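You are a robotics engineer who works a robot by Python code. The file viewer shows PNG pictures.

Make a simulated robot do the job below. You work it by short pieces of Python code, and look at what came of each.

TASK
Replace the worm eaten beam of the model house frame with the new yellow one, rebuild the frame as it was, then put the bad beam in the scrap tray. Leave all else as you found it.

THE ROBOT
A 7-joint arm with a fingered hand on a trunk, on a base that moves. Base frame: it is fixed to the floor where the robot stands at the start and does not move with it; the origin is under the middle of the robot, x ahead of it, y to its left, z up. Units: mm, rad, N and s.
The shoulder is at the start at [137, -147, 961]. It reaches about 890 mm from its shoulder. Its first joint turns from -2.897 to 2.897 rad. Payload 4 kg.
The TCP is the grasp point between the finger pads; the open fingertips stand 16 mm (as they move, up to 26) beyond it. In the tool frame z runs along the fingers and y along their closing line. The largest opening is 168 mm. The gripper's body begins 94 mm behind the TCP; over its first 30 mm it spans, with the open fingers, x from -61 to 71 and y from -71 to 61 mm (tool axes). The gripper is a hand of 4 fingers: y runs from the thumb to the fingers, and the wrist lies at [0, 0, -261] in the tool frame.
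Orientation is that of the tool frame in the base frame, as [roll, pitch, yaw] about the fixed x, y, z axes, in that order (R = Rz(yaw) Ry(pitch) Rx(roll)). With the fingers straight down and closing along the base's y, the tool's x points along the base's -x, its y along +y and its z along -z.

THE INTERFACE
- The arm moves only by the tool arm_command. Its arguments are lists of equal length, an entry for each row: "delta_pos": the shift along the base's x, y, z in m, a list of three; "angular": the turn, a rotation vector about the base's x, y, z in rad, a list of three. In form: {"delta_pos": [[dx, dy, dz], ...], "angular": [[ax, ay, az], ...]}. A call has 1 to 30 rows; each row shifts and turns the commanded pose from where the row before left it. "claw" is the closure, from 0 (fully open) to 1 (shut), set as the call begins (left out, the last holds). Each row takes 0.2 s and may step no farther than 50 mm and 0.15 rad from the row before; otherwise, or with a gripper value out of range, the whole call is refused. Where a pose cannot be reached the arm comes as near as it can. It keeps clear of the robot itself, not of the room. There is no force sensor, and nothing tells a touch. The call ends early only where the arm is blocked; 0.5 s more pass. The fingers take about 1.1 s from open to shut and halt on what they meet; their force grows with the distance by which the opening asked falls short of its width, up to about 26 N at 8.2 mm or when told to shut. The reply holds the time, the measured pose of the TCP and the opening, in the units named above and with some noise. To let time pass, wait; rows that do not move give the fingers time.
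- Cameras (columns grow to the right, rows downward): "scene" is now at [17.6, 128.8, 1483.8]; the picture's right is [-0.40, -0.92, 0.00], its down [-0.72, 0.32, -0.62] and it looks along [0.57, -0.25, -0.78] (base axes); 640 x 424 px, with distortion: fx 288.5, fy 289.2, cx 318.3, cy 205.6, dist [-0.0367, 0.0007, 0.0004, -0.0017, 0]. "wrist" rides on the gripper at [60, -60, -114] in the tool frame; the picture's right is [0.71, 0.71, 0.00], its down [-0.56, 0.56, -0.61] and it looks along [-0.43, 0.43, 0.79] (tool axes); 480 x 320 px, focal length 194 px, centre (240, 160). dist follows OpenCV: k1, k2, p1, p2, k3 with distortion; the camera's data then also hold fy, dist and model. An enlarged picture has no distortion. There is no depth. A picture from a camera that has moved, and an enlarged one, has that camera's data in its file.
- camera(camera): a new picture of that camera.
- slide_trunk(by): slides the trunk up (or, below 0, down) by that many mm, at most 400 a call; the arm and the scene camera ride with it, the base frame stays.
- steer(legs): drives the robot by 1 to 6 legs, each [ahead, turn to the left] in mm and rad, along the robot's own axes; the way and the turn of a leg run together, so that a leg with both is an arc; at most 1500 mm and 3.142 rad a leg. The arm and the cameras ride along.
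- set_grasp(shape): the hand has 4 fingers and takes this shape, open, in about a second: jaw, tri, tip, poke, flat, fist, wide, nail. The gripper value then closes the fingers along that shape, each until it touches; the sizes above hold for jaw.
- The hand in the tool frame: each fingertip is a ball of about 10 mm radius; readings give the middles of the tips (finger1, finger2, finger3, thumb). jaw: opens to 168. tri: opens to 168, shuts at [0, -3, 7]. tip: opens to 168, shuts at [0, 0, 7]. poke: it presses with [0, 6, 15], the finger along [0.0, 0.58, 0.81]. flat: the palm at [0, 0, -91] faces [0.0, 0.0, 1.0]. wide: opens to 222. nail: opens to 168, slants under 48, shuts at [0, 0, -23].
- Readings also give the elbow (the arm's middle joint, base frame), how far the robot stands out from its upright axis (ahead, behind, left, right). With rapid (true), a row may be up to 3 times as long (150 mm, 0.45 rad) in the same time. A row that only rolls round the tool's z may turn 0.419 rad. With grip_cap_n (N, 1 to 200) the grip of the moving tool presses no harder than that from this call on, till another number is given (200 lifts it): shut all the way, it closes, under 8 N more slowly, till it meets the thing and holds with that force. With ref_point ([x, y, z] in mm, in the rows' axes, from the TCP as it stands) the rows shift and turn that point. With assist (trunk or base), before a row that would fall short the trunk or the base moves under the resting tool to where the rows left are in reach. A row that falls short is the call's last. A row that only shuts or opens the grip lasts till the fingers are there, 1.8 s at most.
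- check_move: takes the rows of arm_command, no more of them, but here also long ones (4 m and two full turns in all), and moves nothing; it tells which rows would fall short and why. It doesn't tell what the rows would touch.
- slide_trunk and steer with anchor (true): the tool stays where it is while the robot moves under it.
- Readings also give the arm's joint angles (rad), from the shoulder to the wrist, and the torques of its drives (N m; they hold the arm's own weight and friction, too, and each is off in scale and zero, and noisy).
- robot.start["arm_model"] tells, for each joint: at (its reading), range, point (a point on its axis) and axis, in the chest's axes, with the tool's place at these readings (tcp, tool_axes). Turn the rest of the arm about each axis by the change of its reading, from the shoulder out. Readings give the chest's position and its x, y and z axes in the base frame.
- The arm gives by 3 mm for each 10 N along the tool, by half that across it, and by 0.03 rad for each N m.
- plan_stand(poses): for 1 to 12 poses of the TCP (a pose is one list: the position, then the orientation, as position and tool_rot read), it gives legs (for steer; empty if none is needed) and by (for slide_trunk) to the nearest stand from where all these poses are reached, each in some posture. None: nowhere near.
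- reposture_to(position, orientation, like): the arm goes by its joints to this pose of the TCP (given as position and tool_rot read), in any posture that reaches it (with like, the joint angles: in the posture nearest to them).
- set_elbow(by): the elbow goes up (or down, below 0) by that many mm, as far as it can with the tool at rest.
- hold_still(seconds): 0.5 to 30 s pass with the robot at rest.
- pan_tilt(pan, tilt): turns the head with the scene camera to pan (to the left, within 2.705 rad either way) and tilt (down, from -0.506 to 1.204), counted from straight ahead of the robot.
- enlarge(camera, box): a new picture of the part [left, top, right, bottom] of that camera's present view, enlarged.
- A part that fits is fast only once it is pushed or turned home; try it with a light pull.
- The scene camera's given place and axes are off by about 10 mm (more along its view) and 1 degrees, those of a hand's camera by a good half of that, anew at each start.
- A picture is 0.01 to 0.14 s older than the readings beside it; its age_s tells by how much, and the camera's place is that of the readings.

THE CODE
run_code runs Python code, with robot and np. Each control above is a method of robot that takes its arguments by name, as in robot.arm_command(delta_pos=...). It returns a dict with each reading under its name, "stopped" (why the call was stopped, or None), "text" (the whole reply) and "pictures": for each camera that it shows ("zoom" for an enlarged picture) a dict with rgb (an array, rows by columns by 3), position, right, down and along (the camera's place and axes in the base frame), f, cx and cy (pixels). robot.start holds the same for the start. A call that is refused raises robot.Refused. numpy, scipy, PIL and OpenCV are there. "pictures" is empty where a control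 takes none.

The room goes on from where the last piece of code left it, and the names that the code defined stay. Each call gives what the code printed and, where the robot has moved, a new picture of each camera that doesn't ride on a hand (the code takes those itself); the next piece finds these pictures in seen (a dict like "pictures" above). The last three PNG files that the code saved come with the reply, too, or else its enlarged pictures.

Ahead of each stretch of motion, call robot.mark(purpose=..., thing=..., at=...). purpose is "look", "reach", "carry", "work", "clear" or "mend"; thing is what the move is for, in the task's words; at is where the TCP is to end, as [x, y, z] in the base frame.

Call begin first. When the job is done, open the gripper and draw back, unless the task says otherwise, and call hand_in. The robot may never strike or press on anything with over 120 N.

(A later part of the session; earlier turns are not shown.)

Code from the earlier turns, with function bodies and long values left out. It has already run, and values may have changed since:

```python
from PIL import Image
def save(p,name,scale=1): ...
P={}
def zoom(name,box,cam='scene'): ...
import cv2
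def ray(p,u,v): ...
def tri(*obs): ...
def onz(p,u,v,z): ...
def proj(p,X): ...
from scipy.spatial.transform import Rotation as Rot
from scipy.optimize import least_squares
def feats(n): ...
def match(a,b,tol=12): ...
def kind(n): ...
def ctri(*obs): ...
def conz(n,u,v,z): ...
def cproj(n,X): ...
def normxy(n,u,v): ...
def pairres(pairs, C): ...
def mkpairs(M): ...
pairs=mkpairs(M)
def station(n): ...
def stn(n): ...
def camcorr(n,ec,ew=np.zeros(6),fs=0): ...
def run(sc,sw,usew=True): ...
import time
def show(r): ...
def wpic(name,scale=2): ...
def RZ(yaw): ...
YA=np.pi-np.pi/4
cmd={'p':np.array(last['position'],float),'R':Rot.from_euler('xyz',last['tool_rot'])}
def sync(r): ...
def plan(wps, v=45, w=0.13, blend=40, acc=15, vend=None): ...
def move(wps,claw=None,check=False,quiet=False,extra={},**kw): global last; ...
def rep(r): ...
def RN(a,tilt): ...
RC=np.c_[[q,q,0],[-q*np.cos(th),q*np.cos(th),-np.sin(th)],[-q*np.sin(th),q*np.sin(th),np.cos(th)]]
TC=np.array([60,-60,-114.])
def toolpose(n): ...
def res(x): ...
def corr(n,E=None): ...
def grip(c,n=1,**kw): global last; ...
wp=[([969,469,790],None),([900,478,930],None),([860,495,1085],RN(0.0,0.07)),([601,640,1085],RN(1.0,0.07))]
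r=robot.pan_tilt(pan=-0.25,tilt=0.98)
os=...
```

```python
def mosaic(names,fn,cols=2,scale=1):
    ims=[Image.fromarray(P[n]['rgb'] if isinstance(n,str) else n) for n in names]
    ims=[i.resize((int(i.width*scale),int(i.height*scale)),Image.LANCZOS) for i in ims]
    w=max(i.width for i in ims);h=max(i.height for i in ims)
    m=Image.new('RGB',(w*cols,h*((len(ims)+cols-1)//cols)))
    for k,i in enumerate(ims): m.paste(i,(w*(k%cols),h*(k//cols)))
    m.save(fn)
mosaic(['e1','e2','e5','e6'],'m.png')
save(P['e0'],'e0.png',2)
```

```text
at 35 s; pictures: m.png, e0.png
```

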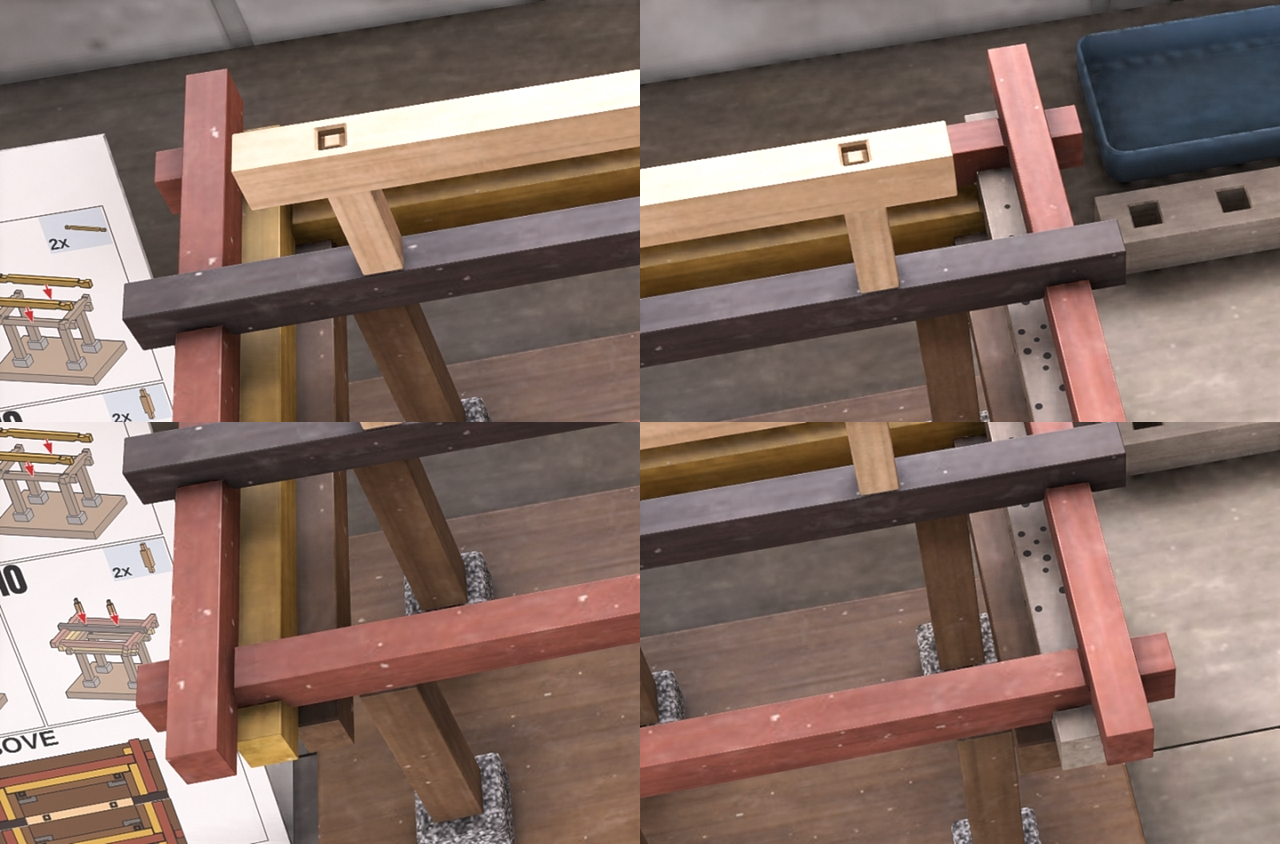

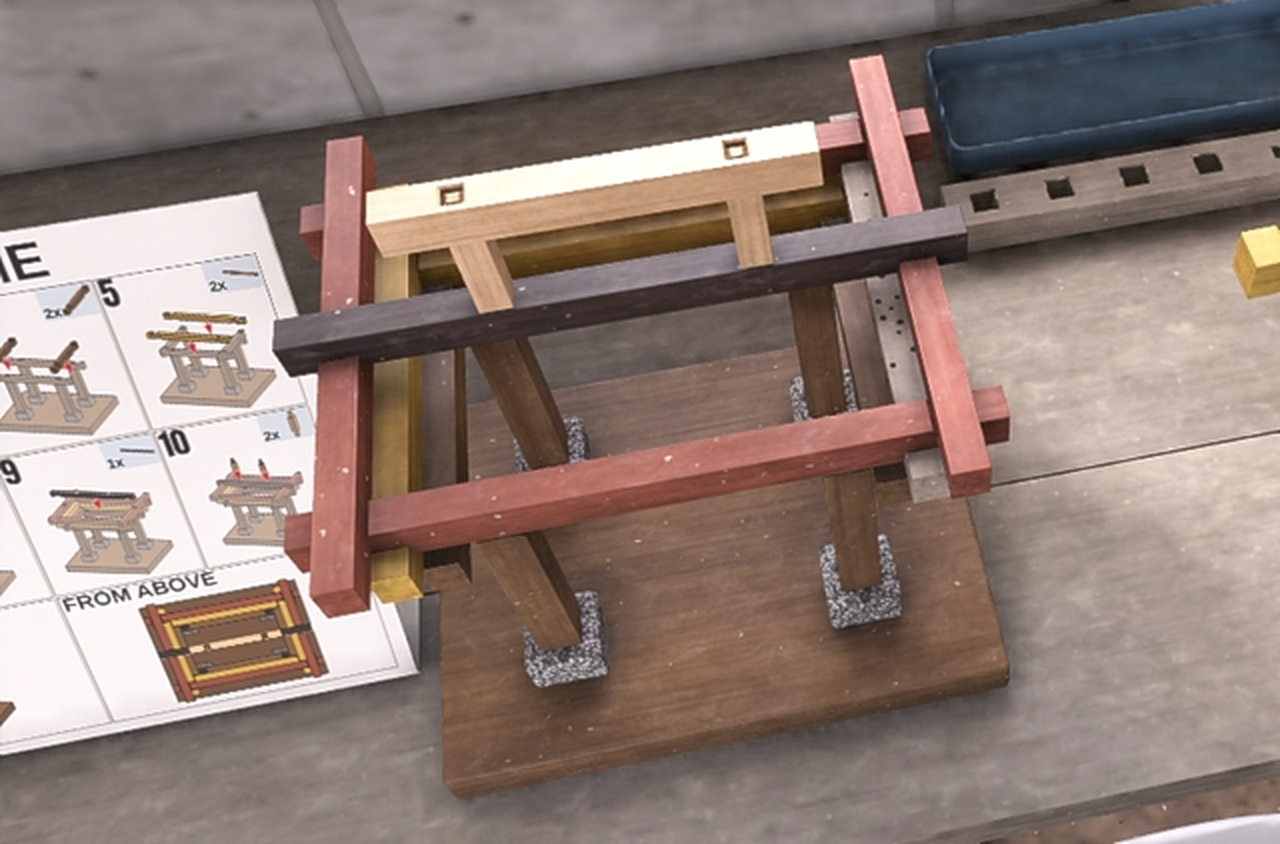

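```python
zoom('w7a',[330,30,480,130],'wrist');zoom('w7b',[360,130,480,240],'wrist')
save(P['w7a'],'w7a.png',2);save(P['w7b'],'w7b.png',2);save(P['w0y'],'w0y.png',2)
print(toolpose('w7')[0],P['w7a']['position'])
```

```text
[ 520.87864226 -213.76149166 1087.96755402] [ 428.1 -215.6 1195.6]
at 35 s; pictures: w7a.png, w7b.png, w0y.png
```

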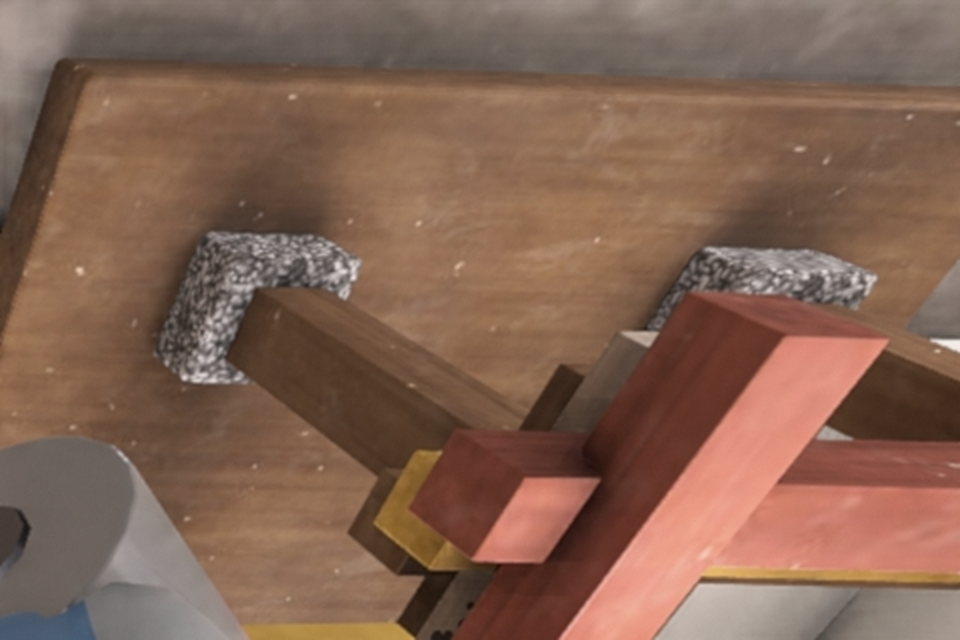

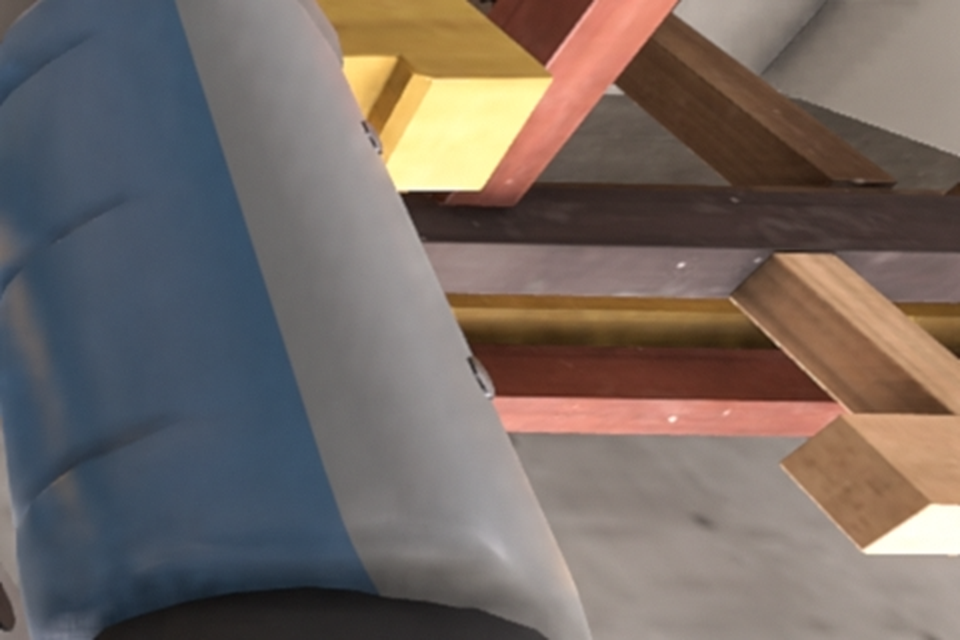

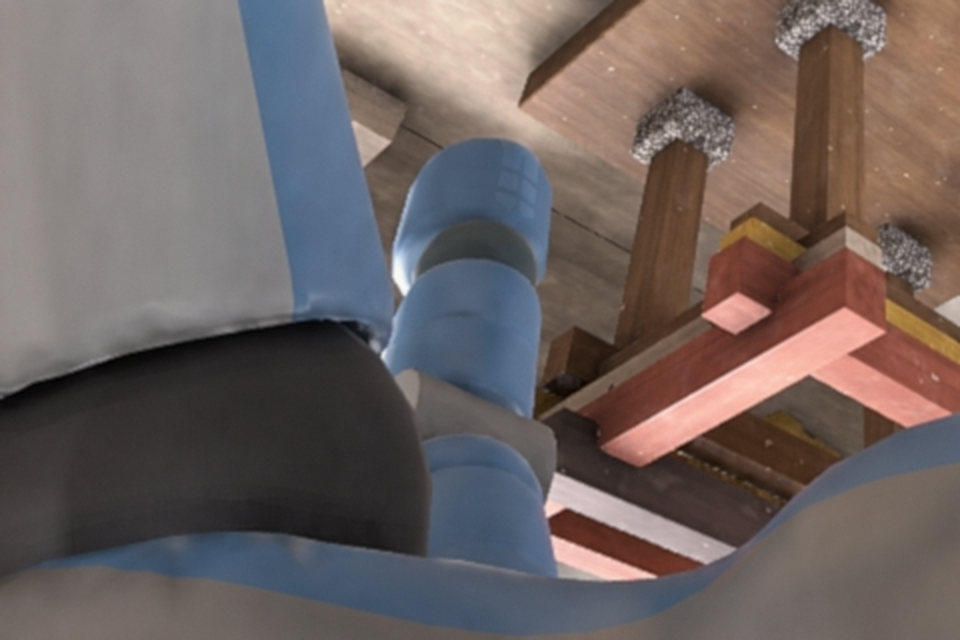

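```python
names=['cx','cy','psi','w','h','yc','Lc','zc','xl','Ll','zl','Lb','zb','Lr','zr','yy','Ly','zy','hr']
m0=dict(cx=615,cy=150,psi=0,w=18,h=21,yc=135,Lc=130,zc=1005,xl=95,Ll=157,zl=992,Lb=157,zb=1018,Lr=92,zr=1085,yy=113,Ly=115,zy=980,hr=21)
def F2B(m,X):
    c,s=np.cos(m['psi']),np.sin(m['psi']);X=np.array(X,float)
    return np.stack([m['cx']+c*X[...,0]-s*X[...,1],m['cy']+s*X[...,0]+c*X[...,1],X[...,2]],-1)
def corner(m,b,sx,sy,top):
    w,h=m['w']/2,m['h']
    if b in('cL','cR'): X=[sx*m['Lc'],(1 if b=='cL' else -1)*m['yc']+sy*w,m['zc']-(0 if top else h)]
    if b in('yL','yR'): X=[sx*m['Ly'],(1 if b=='yL' else -1)*m['yy']+sy*w,m['zy']-(0 if top else h)]
    if b in('lB','lF'): X=[(1 if b=='lB' else -1)*m['xl']+sx*w,sy*m['Ll'],m['zl']-(0 if top else h)]
    if b=='k': X=[sx*w,sy*m['Lb'],m['zb']-(0 if top else h)]
    if b=='r': X=[sx*w,sy*m['Lr'],m['zr']-(0 if top else m['hr'])]
    return F2B(m,X)
O=[]
def add(n,lst,sc=1,du=0,dv=0):
    for b,sx,sy,t,u,v in lst: O.append((n,b,sx,sy,t,(u-du)/sc,(v-dv)/sc))
add('e1',[('cL',1,1,1,185,75),('cL',1,-1,1,227,69),('k',1,1,1,123,285),('k',-1,1,1,124,317),('k',-1,1,0,139,350),('r',1,1,1,232,134),('r',-1,1,1,232,171),('r',-1,1,0,250,210),('lB',1,1,1,156,151),('lB',-1,1,1,155,182)])
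add('e2',[('cR',1,1,1,988,49),('cR',1,-1,1,1026,44),('k',1,-1,1,1117,221),('k',-1,-1,1,1125,252),('k',-1,-1,0,1125,282),('r',1,-1,1,945,121),('r',-1,-1,1,952,157),('r',-1,-1,0,957,196),('lB',1,-1,1,1074,105),('lB',-1,-1,1,1082,134),('lB',-1,-1,0,1082,165)],du=640)
add('e5',[('cL',-1,1,1,166,757),('cL',-1,-1,1,218,748),('cL',-1,1,0,185,783),('cL',-1,-1,0,236,775),('lF',1,1,1,137,665),('lF',-1,1,1,137,706),('lF',-1,1,0,157,733),('yL',-1,1,1,238,740),('yL',-1,-1,1,283,733),('yL',-1,1,0,252,768),('yL',-1,-1,0,298,761)],dv=422)
add('e6',[('cR',-1,1,1,1107,737),('cR',-1,-1,1,1153,729),('cR',-1,1,0,1107,765),('cR',-1,-1,0,1152,757),('lF',1,-1,1,1166,633),('lF',-1,-1,1,1176,669),('lF',-1,-1,0,1175,697),('yR',-1,1,1,1059,744),('yR',-1,1,0,1061,770)],du=640,dv=422)
add('d1',[('cL',1,1,1,58,124),('cL',1,-1,1,80,118),('cL',-1,1,1,196,406),('cL',-1,-1,1,226,395),('k',1,1,1,93,234),('k',-1,1,1,102,254),('k',-1,1,0,104,273),('k',1,-1,1,482,98),('k',-1,-1,1,495,113),('r',1,1,1,179,129),('r',-1,1,1,190,149),('r',1,-1,1,423,50),('r',-1,-1,1,438,65),('cR',1,1,1,359,29),('cR',1,-1,1,378,23),('cR',-1,1,1,562,253),('cR',-1,-1,1,583,244),('lF',1,1,1,146,360),('lF',-1,1,1,156,382),('lB',1,1,1,53,167),('lB',-1,1,1,60,186)])
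add('a6',[('cL',1,1,1,168,63),('cL',1,-1,1,195,57),('k',1,1,1,142,178),('k',-1,1,1,144,198),('r',1,1,1,208,49),('r',-1,1,1,211,69),('cL',-1,1,1,199,356),('cL',-1,-1,1,235,347)])
add('a7',[('cR',1,1,1,279,46),('cR',1,-1,1,303,41),('cR',-1,1,1,395,294),('cR',-1,-1,1,425,286),('k',1,-1,1,377,122),('k',-1,-1,1,384,139),('r',1,-1,1,254,49),('r',-1,-1,1,262,66)])
add('b3',[('cL',1,1,1,251,16),('cL',1,-1,1,283,26),('k',1,1,1,154,108),('k',-1,1,1,142,126),('r',1,1,1,333,42),('r',-1,1,1,321,64),('cL',-1,1,1,72,308),('cL',-1,-1,1,111,323)])
add('b4',[('cR',1,-1,1,375,70),('cR',-1,1,1,299,349),('cR',-1,-1,1,342,366),('k',1,-1,1,408,191),('k',-1,-1,1,405,212),('r',1,-1,1,345,61)])
add('w7a',[('cR',-1,-1,1,784,336),('cR',-1,1,1,888,339),('cR',-1,-1,0,689,292),('cR',-1,1,0,782,296),('lF',-1,-1,1,523,477),('lF',1,-1,1,471,562),('lF',-1,-1,0,456,429),('lF',1,-1,0,410,509)],2)
add('w7b',[('r',-1,-1,1,927,504),('r',1,-1,1,863,553),('r',-1,-1,0,840,414),('r',1,-1,0,781,463)],2)
add('w0y',[('cR',-1,-1,1,843,307),('cR',-1,1,1,885,330),('cR',-1,-1,0,845,247),('lF',-1,-1,1,738,291),('lF',1,-1,1,701,316),('lF',-1,-1,0,745,237)],2)
STN={'a':0,'b':1,'c':2,'d':3,'e':4,'w0':5,'w7':6}
def skey(n):
    if n[0]=='s': return {'s0':0,'s1':1,'s2':2}.get(n,4 if n=='s7' else 3)
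    return STN[n[:2]] if n[0]=='w' else STN[n[0]]
def fit(sr=0.001,stt=1.0,sw=1e-3,usepairs=True):
    def unpack(x): return dict(zip(names,x[:19])),x[19:25],x[25:31],x[31:37],x[37:].reshape(-1,6)
    def cams(x):
        m,es,ew,eg,en=unpack(x)
        return {n:(camcorr(n,es+en[skey(n)],eg) if kind(n)=='s' else camcorr(n,ew+en[skey(n)])) for n in set([o[0] for o in O]+[a for k in pairs for a in k])}
    def res(x):
        m,es,ew,eg,en=unpack(x);C=cams(x)
        r=[np.concatenate([proj(C[n],corner(m,b,sx,sy,t))[0]-[u,v] for n,b,sx,sy,t,u,v in O])/1.2]
        if usepairs:
            e=pairres(pairs,C)/1.5;r.append(np.sign(e)*np.sqrt(np.log1p(e*e*4)/4))
        r+=[es/np.r_[[.015]*3,[8]*3],ew/np.r_[[.01]*3,[5]*3],eg/np.r_[[.015]*3,[8]*3]/sw,(en/np.r_[[sr]*3,[stt]*3]).ravel()]
        return np.concatenate(r)
    x0=np.r_[[m0[k] for k in names],np.zeros(18+42)]
    s=least_squares(res,x0,x_scale='jac')
    m,es,ew,eg,en=unpack(s.x);r=res(s.x)
    print('cost',round(s.cost),{k:round(float(v),4 if k=='psi' else 1) for k,v in m.items()});print('es',es.round(4),'ew',ew.round(4),'eg',eg.round(4));print(en.round(4))
    rr=r[:2*len(O)].reshape(-1,2)*1.2;print('rms',rr.std().round(2),[(O[i][:5],rr[i].round(1)) for i in np.argsort(-np.linalg.norm(rr,axis=1))[:5]])
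    return m,es,ew,eg,en
f1=fit();f2=fit(sw=1)
```

```text
cost 184 {'cx': 634.7, 'cy': 152.3, 'psi': -0.0077, 'w': 17.6, 'h': 20.8, 'yc': 135.2, 'Lc': 129.7, 'zc': 990.6, 'xl': 90.2, 'Ll': 160.0, 'zl': 978.7, 'Lb': 160.2, 'zb': 1002.5, 'Lr': 95.2, 'zr': 1074.5, 'yy': 119.6, 'Ly': 114.4, 'zy': 965.3, 'hr': 21.4}
es [ 0.0094 -0.0103 -0.0031 -6.6032 -6.2165 -3.044 ] ew [ 0.0046 -0.0029  0.003   0.5272  3.3731  1.6774] eg [-0.  0.  0.  0.  0. -0.]
[[-0.0007  0.0004 -0.0004 -0.037  -0.5215 -0.7597]
 [ 0.0004 -0.0005  0.      0.1109  0.4081  0.3042]
 [ 0.0003 -0.0002 -0.     -0.0138 -0.1933 -0.2711]
 [-0.0002 -0.0002 -0.0001  0.0689  0.493   0.038 ]
 [ 0.0003  0.0004  0.0005 -0.2322 -0.2835  0.641 ]
 [ 0.      0.0002 -0.0001  0.6656 -0.0444  0.0479]
 [ 0.     -0.0002  0.0001 -0.6445  0.1793  0.0191]]
rms 1.02 [(('b4', 'cR', -1, 1, 1), array([ 4.3, -0.2])), (('e5', 'yL', -1, 1, 1), array([-3. ,  2.8])), (('d1', 'cL', -1, 1, 1), array([ 3.7, -0.6])), (('e5', 'yL', -1, -1, 0), array([ 1.9, -3.1])), (('e1', 'k', -1, 1, 0), array([ 3.2, -0.7]))]
cost 183 {'cx': 636.1, 'cy': 153.7, 'psi': -0.0082, 'w': 17.6, 'h': 20.9, 'yc': 135.4, 'Lc': 129.7, 'zc': 989.5, 'xl': 90.1, 'Ll': 160.2, 'zl': 977.5, 'Lb': 160.3, 'zb': 1001.5, 'Lr': 95.2, 'zr': 1073.6, 'yy': 119.7, 'Ly': 114.5, 'zy': 964.3, 'hr': 21.5}
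es [ 0.0103 -0.0078 -0.0001 -6.3059 -5.9744 -3.9548] ew [ 0.0033 -0.0037  0.0033  1.2157  3.3815  2.8792] eg [ 0.0001  0.0025  0.0034  2.6729  1.8613 -0.2317]
[[-0.0007  0.0003 -0.0001  0.1019 -0.3958 -0.8643]
 [ 0.0003 -0.0003 -0.0005 -0.1152  0.3132  0.0572]
 [ 0.0002 -0.0002  0.     -0.0448 -0.2546 -0.3008]
 [-0.0001 -0.0001 -0.0001  0.1753  0.3833  0.1951]
 [ 0.0004  0.0002  0.0007 -0.2158 -0.1393  0.851 ]
 [ 0.      0.0001 -0.      0.3036 -0.0371  0.0675]
 [-0.     -0.0001  0.     -0.255   0.1724  0.0477]]
rms 1.01 [(('b4', 'cR', -1, 1, 1), array([ 4.1, -0.1])), (('e5', 'yL', -1, 1, 1), array([-3. ,  2.8])), (('e5', 'yL', -1, -1, 0), array([ 1.9, -3.1])), (('d1', 'cL', -1, 1, 1), array([ 3.6, -0.6])), (('e1', 'k', -1, 1, 0), array([ 3.2, -0.8]))]
at 35 s; pictures: none, as the robot has not moved
```

```python
FM,ES,EW,_,EN=f1
def corr(n,E=None):
    if kind(n)=='s': return camcorr(n,ES)
    return camcorr(n,EW)
print('beam speck',ctri(('w2a',264,156),('w3b',26,188),('w4a',286,134)),ctri(('w3a',346,171),('w4a',157,111)),'table speck',ctri(('w3',263.5,39.5),('w4',288.5,30)))
print('plate FR bottom',ctri(('a10',592,224),('w7a',30,30),('e3',185,369)))
print('table seam end',ctri(('e3',460,224),('w7',148,95),('c0',467,49)),'BR',ctri(('e3',353,32),('a11',548,43),('s3',409,188)))
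print('rack hole',ctri(('e3',345,115),('a11',479,218),('d1',574,55)),ctri(('e3',172,144),('a11',170,304),('b4',408,278)))
print('rack FR top',ctri(('e4',182,211),('d1',601,60)),'FR bottom',conz('e4',176,231,722),'FL bottom',conz('e3',165,168,722))
print('tray rim',ctri(('e3',318,46),('a11',470,73)),ctri(('e3',339,89),('a11',532,150),('d1',549,27)))
print('front edge',conz('e3',255,417,722),conz('e3',420,383,722),'right edge',conz('e3',490,280,722),conz('e3',435,180,722),'plate',conz('e3',185,369,722),conz('e0',234,398,722))
```

```text
beam speck (array([966.1, 479.7, 733.1]), [1.0, 1.2, 0.4]) (array([955.8, 445.4, 725. ]), [0.2, 0.2]) table speck (array([905.4, 508.9, 720.7]), [0.2, 0.2])
plate FR bottom (array([509.2,  -6.2, 725.7]), [1.7, 1.8, 1.5])
table seam end (array([ 632.1, -437.4,  734.3]), [0.9, 0.5, 0.4]) BR (array([1055.8, -448.3,  725.3]), [1.9, 2.6, 3.8])
rack hole (array([ 795.5, -285.7,  812.9]), [23.1, 25.5, 5.7]) (array([715. , -48.1, 886.5]), [19.5, 14.8, 21.3])
rack FR top (array([ 832.2, -375.8,  747.5]), [1.7, 1.7]) FR bottom [ 830.3 -376.4  722. ] FL bottom [831.3 -55.1 722. ]
tray rim (array([1013.8, -362. ,  744.8]), [0.3, 0.3]) (array([ 904.2, -357.3,  751.4]), [0.7, 0.6, 0.4])
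front edge [433.3 -76.1 722. ] [ 429.7 -287.9  722. ] right edge [ 544.5 -442.4  722. ] [ 719.5 -444.7  722. ] plate [511.   -8.2 722. ] [511.1 306.8 722. ]
at 35 s; pictures: none, as the robot has not moved
```

```python
robot.mark(purpose='carry',thing='new yellow beam',at=[575,-385,743])
Rn=RN(np.pi/2,0.07)
wp=[([575,-385,850],Rn),([575,-385,752],None)]
move(wp,check=True)
r=move(wp,blend=60,vend=10);print(r['fingertips'])
wpic('w8');print(toolpose('w8')[0])
```

```text
17 every row is in reach
fingertips at the last pose, as now bent (base frame): [[559.0, -400.0, 745.0], [559.0, -369.0, 746.0], [591.0, -368.0, 747.0], [589.0, -399.0, 744.0]]
t 39.9 pos [575.0, -385.8, 752.0] rot [3.094, 0.055, -2.365] err [ 0.  -0.8  0. ] [ 0.0025 -0.0053 -0.0077] open 28.5 
   q [1.374, -0.787, 0.777, 1.955, -0.07, 0.443, -2.885] elbow [448.3, -333.0, 1260.2] chest [174.0, -57.3, 1099.1] tau [0.25, 0.22, -13.48, -3.31, -0.18, 0.06, -0.06]
[[22.1, 0.2, 4.5], [-0.7, 21.5, 7.3], [-23.2, 0.0, 6.2], [-0.4, -20.9, 5.7]]
[ 575.42917208 -385.87064248  753.10050564]
at 40 s; pictures: scene, w8.png
```

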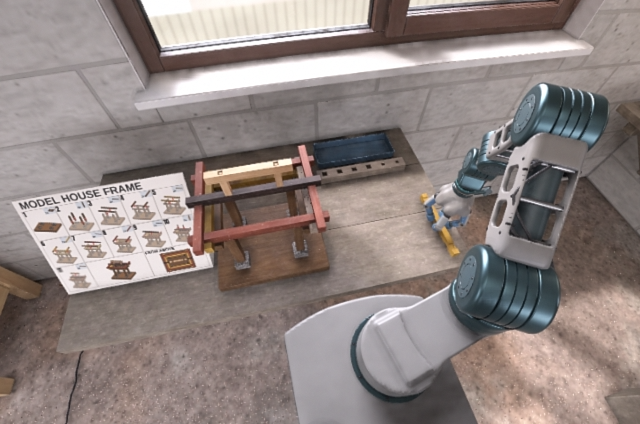

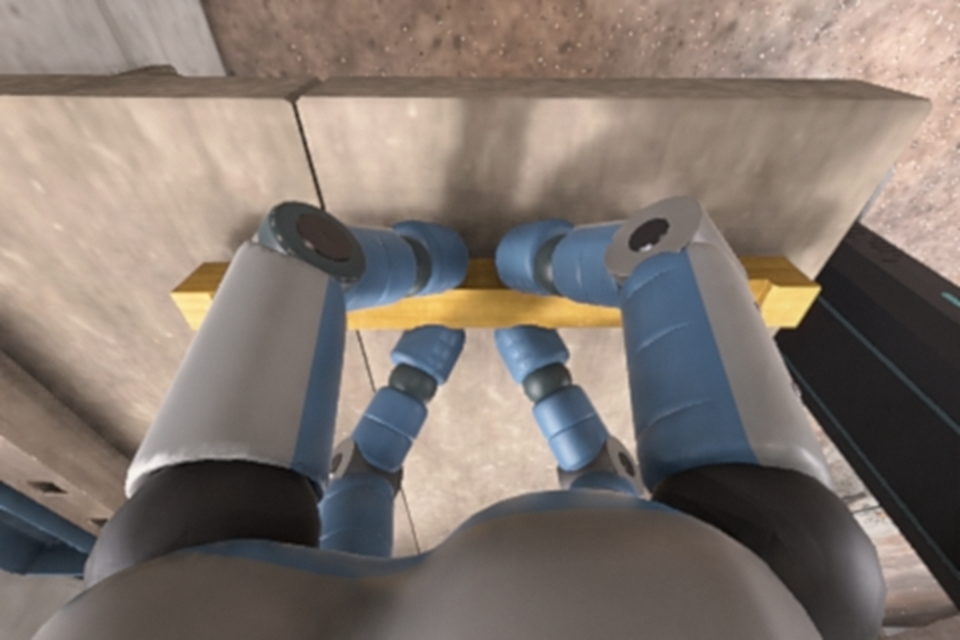

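```python
r=move([([575,-385,741.5],None)],acc=5)
wpic('w9',0);print(toolpose('w9')[0],r['fingertips'])
robot.mark(purpose='clear',thing='new yellow beam',at=[575,-385,800])
CO=0.66
r=grip(CO)
wpic('w10',0);print(toolpose('w10')[0])
mosaic(['w9','w10'],'m.png',scale=1.5)
```

```text
t 41.0 pos [574.9, -384.9, 742.0] rot [3.094, 0.055, -2.365] err [-0.1  0.1  0.5] [ 0.0025 -0.0053 -0.0077] open 28.5 
   q [1.372, -0.782, 0.812, 1.946, -0.07, 0.417, -2.887] elbow [452.1, -334.5, 1254.0] chest [173.7, -57.1, 1099.2] tau [0.52, 0.03, -12.21, -2.59, -0.08, -0.24, -0.07]
[ 575.03637286 -386.1490358   741.82252766] [[21.5, -0.2, 5.1], [-0.7, 21.5, 7.3], [-22.9, -0.9, 4.8], [-0.4, -20.9, 5.7]]
t 42.4 pos [574.0, -386.2, 741.2] rot [3.092, 0.055, -2.365] err [-1.  -1.2 -0.3] [ 0.0039 -0.0039 -0.0076] open 59.7 
   q [1.37, -0.782, 0.815, 1.943, -0.068, 0.417, -2.889] elbow [453.5, -332.0, 1252.6] chest [174.0, -57.3, 1099.0] tau [-0.22, 0.18, -13.57, -2.88, -0.16, 0.01, -0.03]
   tips [[37.9, -0.1, 6.1], [-0.6, 38.0, 6.2], [-37.7, -0.3, 6.8], [0.7, -38.1, 5.8]] None
[ 576.47380327 -386.90399029  740.08604209]
at 42 s; pictures: scene, m.png
```

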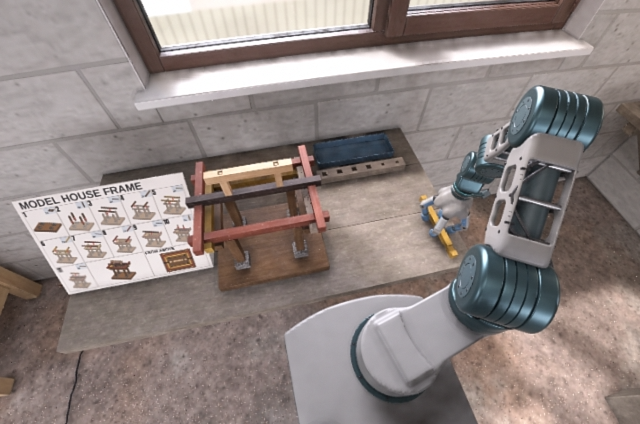

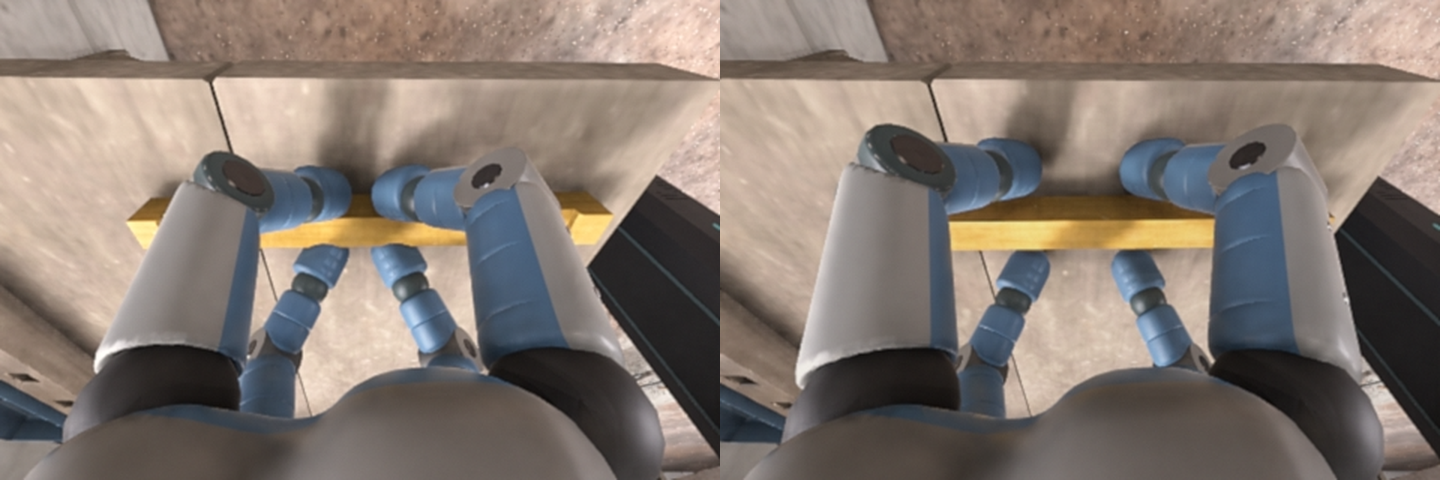

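```python
PSI=FM['psi']
SLOT={'N':dict(p=cmd['p'].copy(),R=cmd['R'])}
robot.mark(purpose='reach',thing='black beam with posts and ridge',at=[635,152,1000])
wp=[([575,-385,830],None),([600,-150,1110],RZ(YA+0.5)),([634.7,152.3,1115],RZ(YA+PSI))]
move(wp,check=True,blend=[50,120])
r=move(wp[:],blend=[50,120]);print(r['fingertips'])
wpic('w11');print(toolpose('w11')[0])
```

```text
20 every row is in reach
fingertips at the last pose, as now bent (base frame): [[608.0, 179.0, 1107.0], [662.0, 179.0, 1107.0], [661.0, 125.0, 1107.0], [607.0, 125.0, 1107.0]]
t 46.8 pos [633.6, 151.4, 1111.0] rot [-3.137, 0.008, 2.346] err [-1.1 -0.9 -4. ] [-0.0089 -0.0017 -0.0025] open 59.3 
   q [0.194, -0.979, 0.044, 1.604, 0.084, 1.496, -0.051] elbow [429.1, -50.9, 1359.3] chest [174.1, -57.3, 1099.0] tau [0.34, -0.08, -8.96, -6.13, 0.07, -0.08, -0.12]
[[37.9, -0.1, 6.1], [-0.6, 38.0, 6.2], [-37.5, 0.1, 6.9], [0.7, -38.1, 5.8]]
[ 634.72602556  151.99121833 1110.46451931]
at 47 s; pictures: scene, w11.png
```

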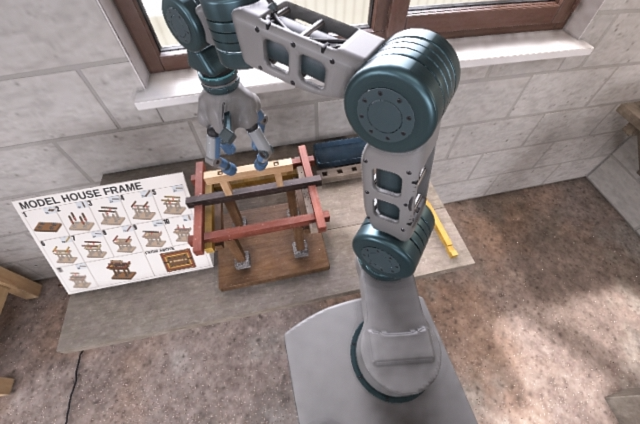

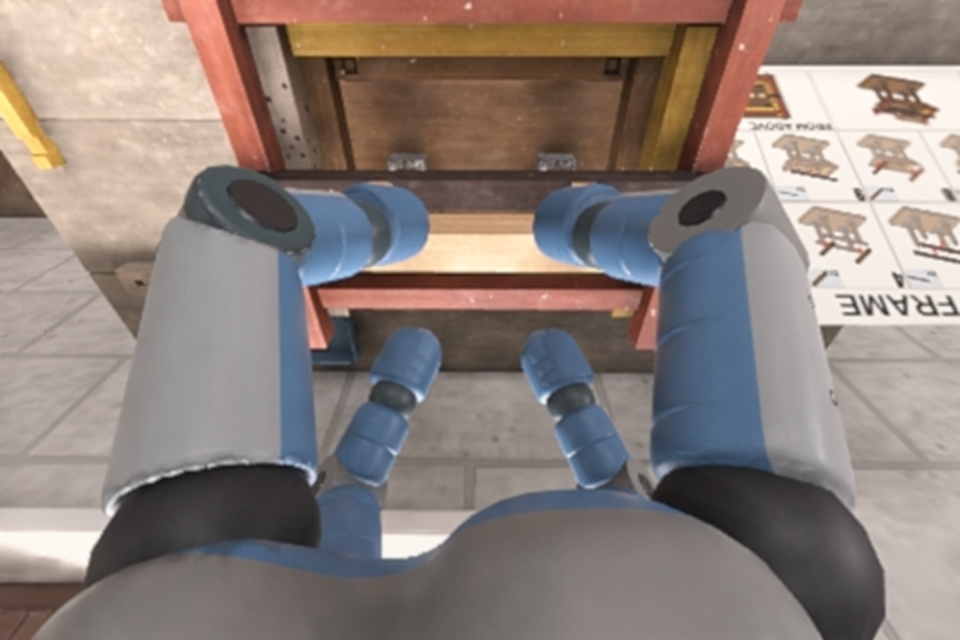

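```python
from scipy.ndimage import map_coordinates, gaussian_filter
names2=['cx','cy','psi','w','h','yc','Lc','zc','xl','Ll','zl','Lb','zb','Lr','zr','yy','Ly','zy','hr']
def frame_boxes(m,skip=()):
    R=Rot.from_rotvec([0,0,m['psi']]).as_matrix();w,h=m['w']/2,m['h']/2;B={}
    def bx(n,c,hs): 
        if n not in skip: B[n]=(F2B(m,c),R,np.array(hs,float))
    for s,n in((1,'L'),(-1,'R')):
        bx('c'+n,[0,s*m['yc'],m['zc']-h],[m['Lc'],w,h]);bx('y'+n,[0,s*m['yy'],m['zy']-h],[m['Ly'],w,h])
        bx('p'+n,[0,s*m.get('yp',60),(m['zb']+m['zr']-m['hr'])/2],[w,w,(m['zr']-m['hr']-m['zb'])/2])
        bx('b'+n,[0,s*m.get('yb',104),m['zy']-24.6-h],[m['Ly']-15.3,w,h])
    for s,n in((1,'B'),(-1,'F')):
        bx('l'+n,[s*m['xl'],0,m['zl']-h],[w,m['Ll'],h]);bx('m'+n,[s*m.get('xm',m['xl']-15.4),0,m['zy']-12.3-h],[w,m['Ll']-15.5,h])
    bx('k',[0,0,m['zb']-h],[w,m['Lb'],h]);bx('r',[0,0,m['zr']-m['hr']/2],[w,m['Lr'],m['hr']/2])
    return B
EDG=[(a,s1,s2) for a in range(3) for s1 in(-1,1) for s2 in(-1,1)]
def edge_samples(B,use,step=4):
    S=[]
    for n in use:
        hs=B[n][2]
        for a,s1,s2 in EDG:
            k=max(3,int(2*hs[a]/step));
            for t in (np.arange(k)+0.5)/k*2-1:
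                if abs(t)*hs[a]>hs[a]-2: continue
                l=np.zeros(3);l[a]=t;l[(a+1)%3]=s1;l[(a+2)%3]=s2;S.append((n,a,l))
    return S
def spts(B,S):
    return np.array([B[n][0]+B[n][1]@(l*B[n][2]) for n,a,l in S]),np.array([B[n][1][:,a] for n,a,l in S])
def visible(B,X,o):
    d=X-o;L=np.linalg.norm(d,axis=1);d=d/L[:,None];vis=np.ones(len(X),bool)
    for c,R,hs in B.values():
        oo=R.T@(o-c);dd=d@R;hh=hs-0.15
        with np.errstate(divide='ignore',invalid='ignore'):
            t1=(-hh-oo)/dd;t2=(hh-oo)/dd
        tn=np.minimum(t1,t2).max(1);tf=np.maximum(t1,t2).min(1)
        vis&=~((tn<tf)&(tn<L)&(tf>0))
    return vis
_IM={}
def imf(n):
    if n not in _IM or _IM[n][0] is not P[n]['rgb']:
        _IM[n]=(P[n]['rgb'],gaussian_filter(np.sqrt(P[n]['rgb'].astype(float)),(0.8,0.8,0)))
    return _IM[n][1]
def search(n,C,B,S,rng,mask=None):
    X,D=spts(B,S);ok=visible(B,X,C['position'])&((X-C['position'])@C['along']>10)
    uv=proj(C,X);t=proj(C,X+D*0.5)-uv;t/=np.linalg.norm(t,axis=1)[:,None]+1e-12;nn=np.c_[-t[:,1],t[:,0]]
    im=imf(n);H,W=im.shape[:2];ok&=(uv[:,0]>4)&(uv[:,0]<W-5)&(uv[:,1]>4)&(uv[:,1]<H-5)
    idx=np.where(ok)[0]
    if mask is not None: idx=idx[~mask[uv[idx,1].astype(int),uv[idx,0].astype(int)]]
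    if not len(idx): return idx,np.zeros((0,2)),np.zeros((0,2))
    ks=np.arange(-rng-1,rng+1.01,0.5);prof=0
    for a in(-2,0,2):
        q=uv[idx,None]+nn[idx,None]*ks[None,:,None]+a*t[idx,None]-PXO
        prof=prof+np.stack([map_coordinates(im[...,c],[q[...,1],q[...,0]],order=1,mode='nearest') for c in range(3)],-1)/3
    g=np.linalg.norm(prof[:,2:]-prof[:,:-2],axis=2);kk=ks[1:-1];gw=g*np.exp(-0.5*(kk/(rng*0.9))**2)
    j=gw.argmax(1);good=(j>0)&(j<len(kk)-1);j=np.clip(j,1,len(kk)-2);ar=np.arange(len(j))
    a,b,c=g[ar,j-1],g[ar,j],g[ar,j+1];off=kk[j]+0.5*np.clip(0.5*(a-c)/(a-2*b+c-1e-9),-1,1);good&=(b>0.3)
    return idx[good],(uv[idx]+nn[idx]*off[:,None])[good],nn[idx][good]
PXO=0.0
def edgefit(views,model,x0,use,prior=None,rngs=(8,5,3,2),masks={},step=4,verbose=True):
    # model(x)->(boxes,{view:camera})
    x=np.array(x0,float);S=edge_samples(model(x)[0],use,step)
    for rng in rngs:
        B,C=model(x);obs={n:search(n,C[n],B,S,rng,masks.get(n)) for n in views}
        nm=np.array([s[0] for s in S]);Ls=np.array([s[2] for s in S])
        def res(x):
            B,C=model(x);X=np.zeros((len(S),3))
            for k in use:
                i=nm==k;X[i]=B[k][0]+(Ls[i]*B[k][2])@B[k][1].T
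            e=np.concatenate([np.sum((proj(C[n],X[i])-q)*nn,1) for n,(i,q,nn) in obs.items() if len(i)])
            sc=max(rng/4,0.6);e=np.sign(e)*np.sqrt(np.log1p((e/sc)**2))
            return np.r_[e,prior(x)] if prior else e
        s=least_squares(res,x,x_scale='jac',max_nfev=25);x=s.x
    if verbose: print('n',{n:len(o[0]) for n,o in obs.items()},'med',np.median(abs(s.fun)).round(2))
    return x
def overlay(n,C,B,use=None,scale=2):
    im=cv2.resize(P[n]['rgb'],None,fx=scale,fy=scale,interpolation=cv2.INTER_CUBIC).copy()
    S=edge_samples(B,use or list(B),1.5);X,_=spts(B,S);ok=visible(B,X,C['position'])&((X-C['position'])@C['along']>10)
    for u,v in (proj(C,X[ok])-PXO+0.5)*scale-0.5:
        if 0<=u<im.shape[1]-1 and 0<=v<im.shape[0]-1: im[int(round(v)),int(round(u))]=(0,255,0)
    return im
zoom('w11a',[70,0,250,120],'wrist');zoom('w11b',[240,0,420,120],'wrist');zoom('w11c',[145,75,340,205],'wrist')
B=frame_boxes(FM)
mosaic([overlay(n,corr(n),B,scale=1.5) for n in('w11a','w11b','w11c')],'m.png')
for n in('w11a','w11b','w11c'): os.remove(n+'.png')
```

```text
at 47 s; pictures: m.png
```

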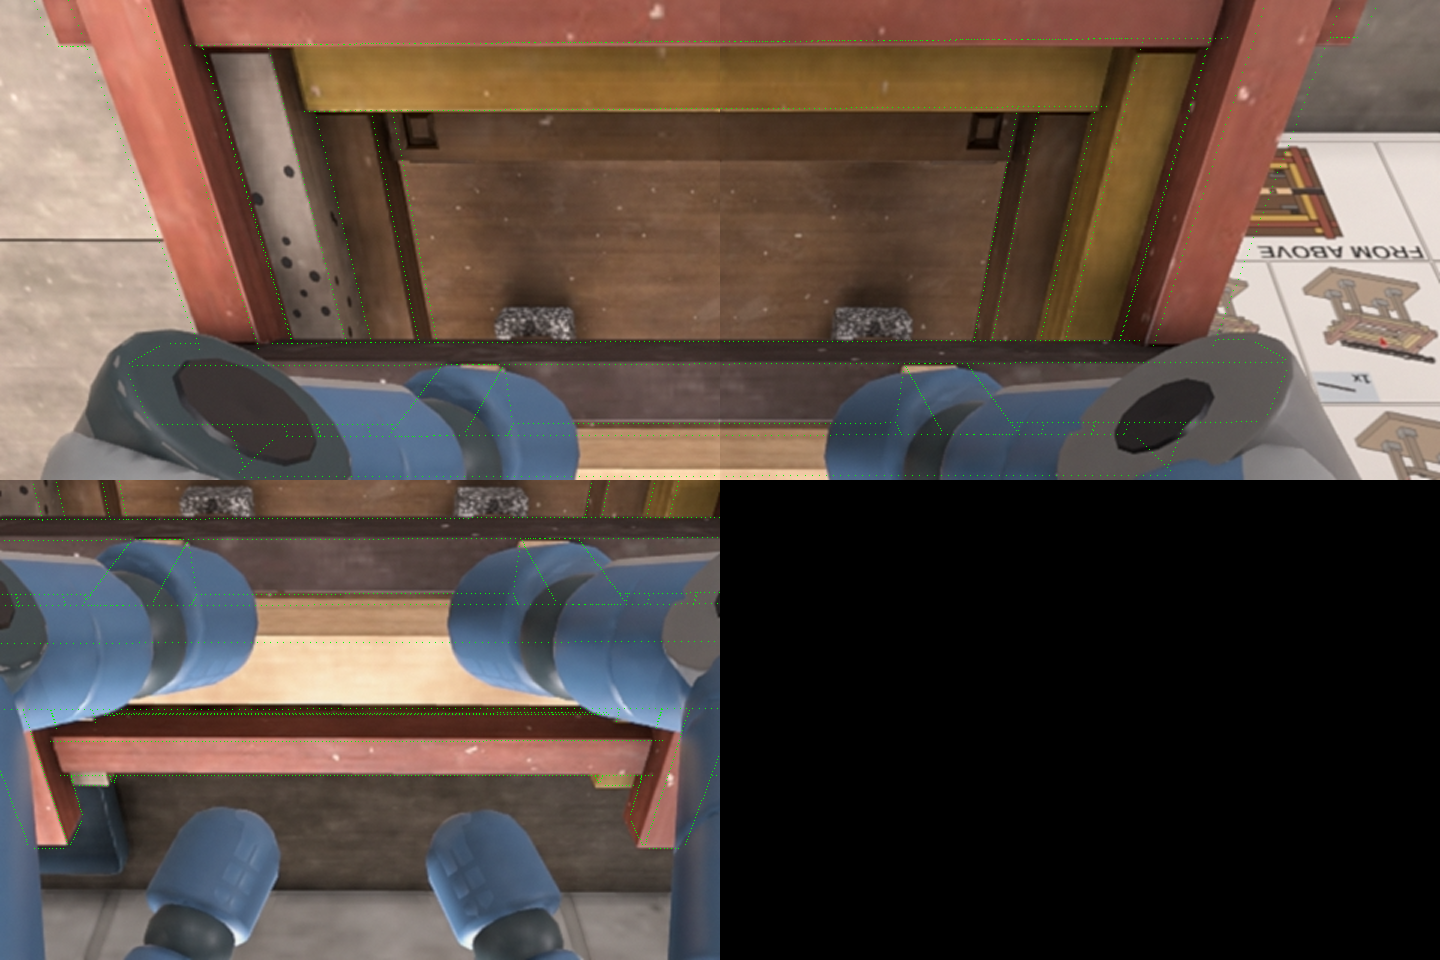

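```python
def handmask(n,dil=5):
    # blue and grey fingers: mask by polygons in the plain wrist picture's pixels
    p=P[n];H,W=p['rgb'].shape[:2];m=np.zeros((H,W),np.uint8)
    for poly in HP[HPK.get(n,'r38')]:
        q=(np.array(poly)/2-[240,160])/193.7*p['f']+[p['cx'],p['cy']];cv2.fillPoly(m,[q.astype(np.int32)],1)
    return cv2.dilate(m,np.ones((dil,dil)))>0
def mir(ps): return ps+[[(963-u,v) for u,v in p] for p in ps]
body=[(0,640),(80,585),(100,500),(320,490),(480,480),(860,490),(890,600),(890,640)]
HP={'r38':mir([[(100,510),(163,222),(195,168),(230,162),(290,185),(345,185),(385,178),(425,200),(434,240),(395,270),(312,288),(322,500)],[(320,520),(335,430),(368,370),(385,330),(420,324),(445,345),(420,410),(385,490),(385,560)]])+[body],
    'r22':mir([[(122,495),(240,240),(262,205),(300,196),(345,220),(420,216),(468,238),(472,275),(440,296),(350,312),(335,490)],[(322,520),(345,430),(385,362),(402,322),(465,322),(465,355),(430,420),(400,490),(395,560)]])+[body],
    'r93':mir([[(80,540),(85,210),(112,145),(155,120),(160,60),(210,35),(280,70),(285,130),(268,230),(310,470),(320,540)],[(300,500),(308,410),(335,388),(368,405),(370,560)]])+[body]}
HPK={n:'r22' for n in('w7','w7a','w7b','w8','w9','w6','w5')};HPK.update({n:'r93' for n in('w0','w0y','w0z')})
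views=['a6','a7','b3','b4','d1','e1','e2','e5','e6','w0y','w7a','w7b','w11a','w11b','w11c']
STN.update({'w11':7})
def skey(n):
    if n[0]=='w': return STN['w11' if n.startswith('w11') else n[:2]]
    return STN[n[0]]
masks={n:handmask(n) for n in views if n[0]=='w'}
nm=names+['yp','yb','xm'];FM.setdefault('yp',60);FM.setdefault('yb',104);FM.setdefault('xm',75);K=len(nm)
def model(x):
    m=dict(zip(nm,x[:K]));en=x[K+12:].reshape(-1,6)
    return frame_boxes(m),{n:camcorr(n,(x[K:K+6] if kind(n)=='s' else x[K+6:K+12])+en[skey(n)]) for n in views}
def prior(x): return 4*np.r_[x[K:K+6]/np.r_[[.015]*3,[8]*3],x[K+6:K+12]/np.r_[[.01]*3,[5]*3],(x[K+12:].reshape(-1,6)/np.r_[[.001]*3,[.8]*3]).ravel()]
x0=np.r_[[FM[k] for k in nm],ES,EW,EN.ravel(),np.zeros(6)]
t0=time.time()
x=edgefit(views,model,x0,['cL','cR','lB','lF','k','r','yL','yR','mB','mF','pL','pR'],prior,rngs=(8,5,3,2),masks=masks,step=6)
print(time.time()-t0,{k:round(float(v),4 if k=='psi' else 1) for k,v in zip(nm,x)});print(x[K:].reshape(-1,6).round(4))
B,C=model(x);mosaic([overlay(n,C[n],B,scale=1.4) for n in('w11a','w11c','e1','e6')],'m.png')
```

```text
n {'a6': 744, 'a7': 633, 'b3': 538, 'b4': 544, 'd1': 945, 'e1': 315, 'e2': 336, 'e5': 250, 'e6': 335, 'w0y': 106, 'w7a': 109, 'w7b': 208, 'w11a': 181, 'w11b': 168, 'w11c': 260} med 0.31
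45.8122718334198 {'cx': 633.0, 'cy': 150.8, 'psi': -0.0091, 'w': 17.7, 'h': 21.7, 'yc': 134.8, 'Lc': 129.6, 'zc': 989.2, 'xl': 89.8, 'Ll': 159.6, 'zl': 977.1, 'Lb': 159.6, 'zb': 1001.1, 'Lr': 94.8, 'zr': 1072.7, 'yy': 119.8, 'Ly': 114.7, 'zy': 965.3, 'hr': 22.0, 'yp': 58.9, 'yb': -203865258396701.2, 'xm': 74.8}
[[ 0.0103 -0.01   -0.0005 -4.9516 -3.1915  0.4012]
 [ 0.011  -0.0025 -0.0018  0.1965  3.6541  1.0769]
 [ 0.0003 -0.0003 -0.0001 -0.3554  0.0003 -0.0806]
 [ 0.0003  0.      0.0001  0.3325 -0.024   0.2689]
 [ 0.      0.     -0.      0.0001  0.     -0.0001]
 [-0.0004  0.0005 -0.0001  0.3181  0.4248 -0.2751]
 [-0.0001 -0.0002  0.0002 -0.3448 -0.4332  0.0907]
 [ 0.0002  0.0004 -0.0002  0.8012 -0.4013  0.1697]
 [-0.0002 -0.0006  0.     -0.9726  0.2642  0.821 ]
 [ 0.0001  0.0001  0.0002  0.1763  0.2308 -0.9631]]
at 47 s; pictures: m.png
```

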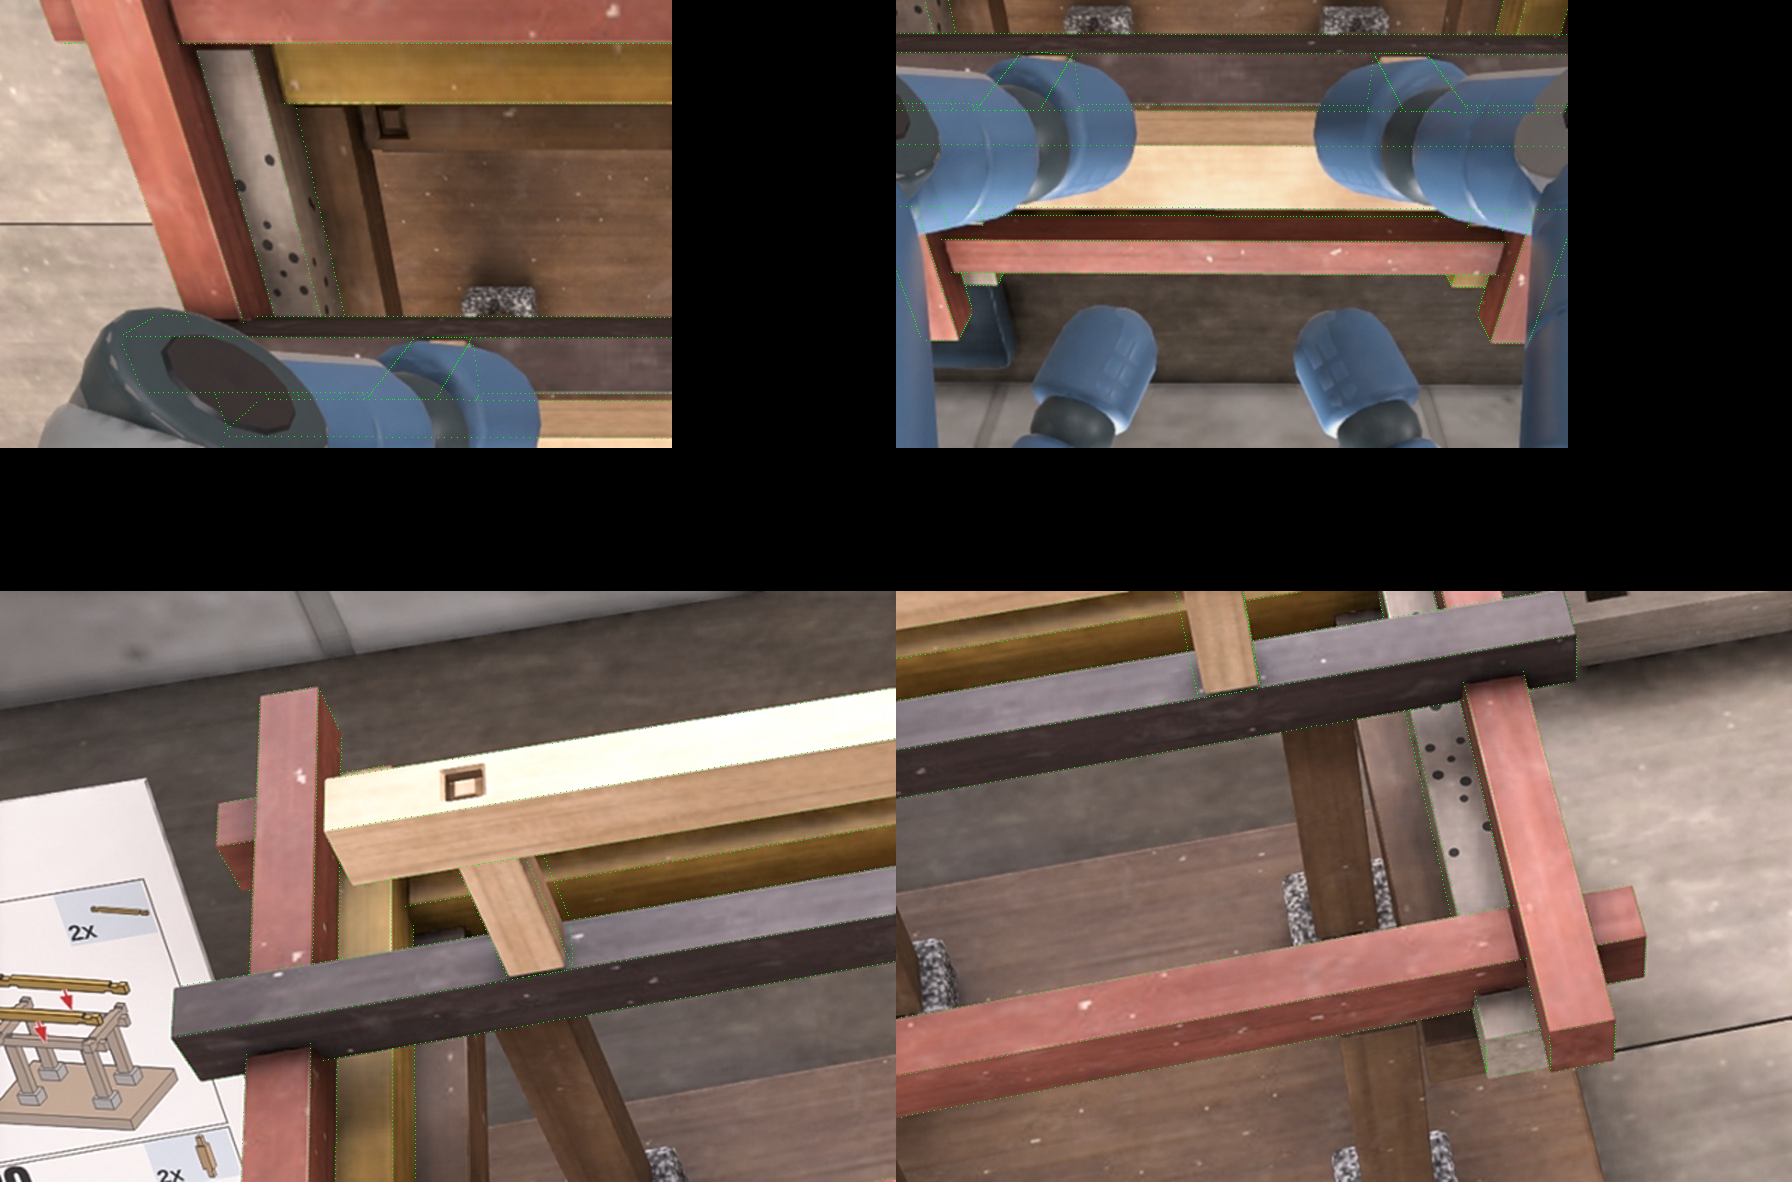

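```python
FM=dict(zip(nm,x[:K]));FM.update(w=18,h=22,yc=135,Lc=130,xl=90,Ll=160,Lb=160,Lr=95,yy=120,Ly=115,hr=22,yp=60,yb=105,xm=75,zb=1001.2,zc=989.2,zl=977.2,zy=965.2,zr=1073)
ES=x[K:K+6].copy();EW=x[K+6:K+12].copy();EN=x[K+12:].reshape(-1,6).copy();PSI=FM['psi']
# hand frame H: x across the beam (away from the camera), y along the beam, z up; origin at the TCP
RH=RZ(YA).as_matrix()
def handcam(n):
    q=dict(P[n]);R=RH@RC;q['position']=RH@TC+R@EW[3:];q['right'],q['down'],q['along']=(R@Rot.from_rotvec(EW[:3]).as_matrix()).T;return q
def inhand(views,L,x0=(0,0,-9,0,0,0),rngs=(6,4,2,2),extra=None,hk='r22'):
    for n in views: HPK[n]=hk
    C={n:handcam(n) for n in views}
    def model(x):
        B={'b':(x[:3],Rot.from_rotvec(x[3:6]).as_matrix(),np.array([9,L,11.]))}
        if extra: B.update(extra(B['b']))
        return B,C
    x=edgefit(views,model,x0,['b'],lambda x:(x-np.array(x0))/np.r_[5,20,5,.05,.05,.05],rngs=rngs,masks={n:handmask(n,3) for n in views},step=1.5)
    return x,model(x)
for vs in(['w8'],['w9'],['w7','w7b']):
    xN,(B,C)=inhand(vs,115,(0,4,-9,0,0.07,0),rngs=(4,3,2,2));print(vs,xN.round(3))
mosaic([overlay(n,C[n],B,scale=2) for n in vs],'m.png')
print('table z from N',ctri(('w3',263.5,39.5),('w4',288.5,30)))
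```

```text
n {'w8': 135} med 0.44
['w8'] [  1.483   2.955 -11.223   0.012   0.009   0.02 ]
n {'w9': 133} med 0.32
['w9'] [  1.621   2.423 -11.18    0.005   0.018   0.022]
n {'w7': 137, 'w7b': 38} med 0.42
['w7', 'w7b'] [  1.462   2.58  -11.295   0.014   0.041   0.024]
table z from N (array([903.9, 508.5, 721.1]), [0.6, 0.6])
at 47 s; pictures: m.png
```

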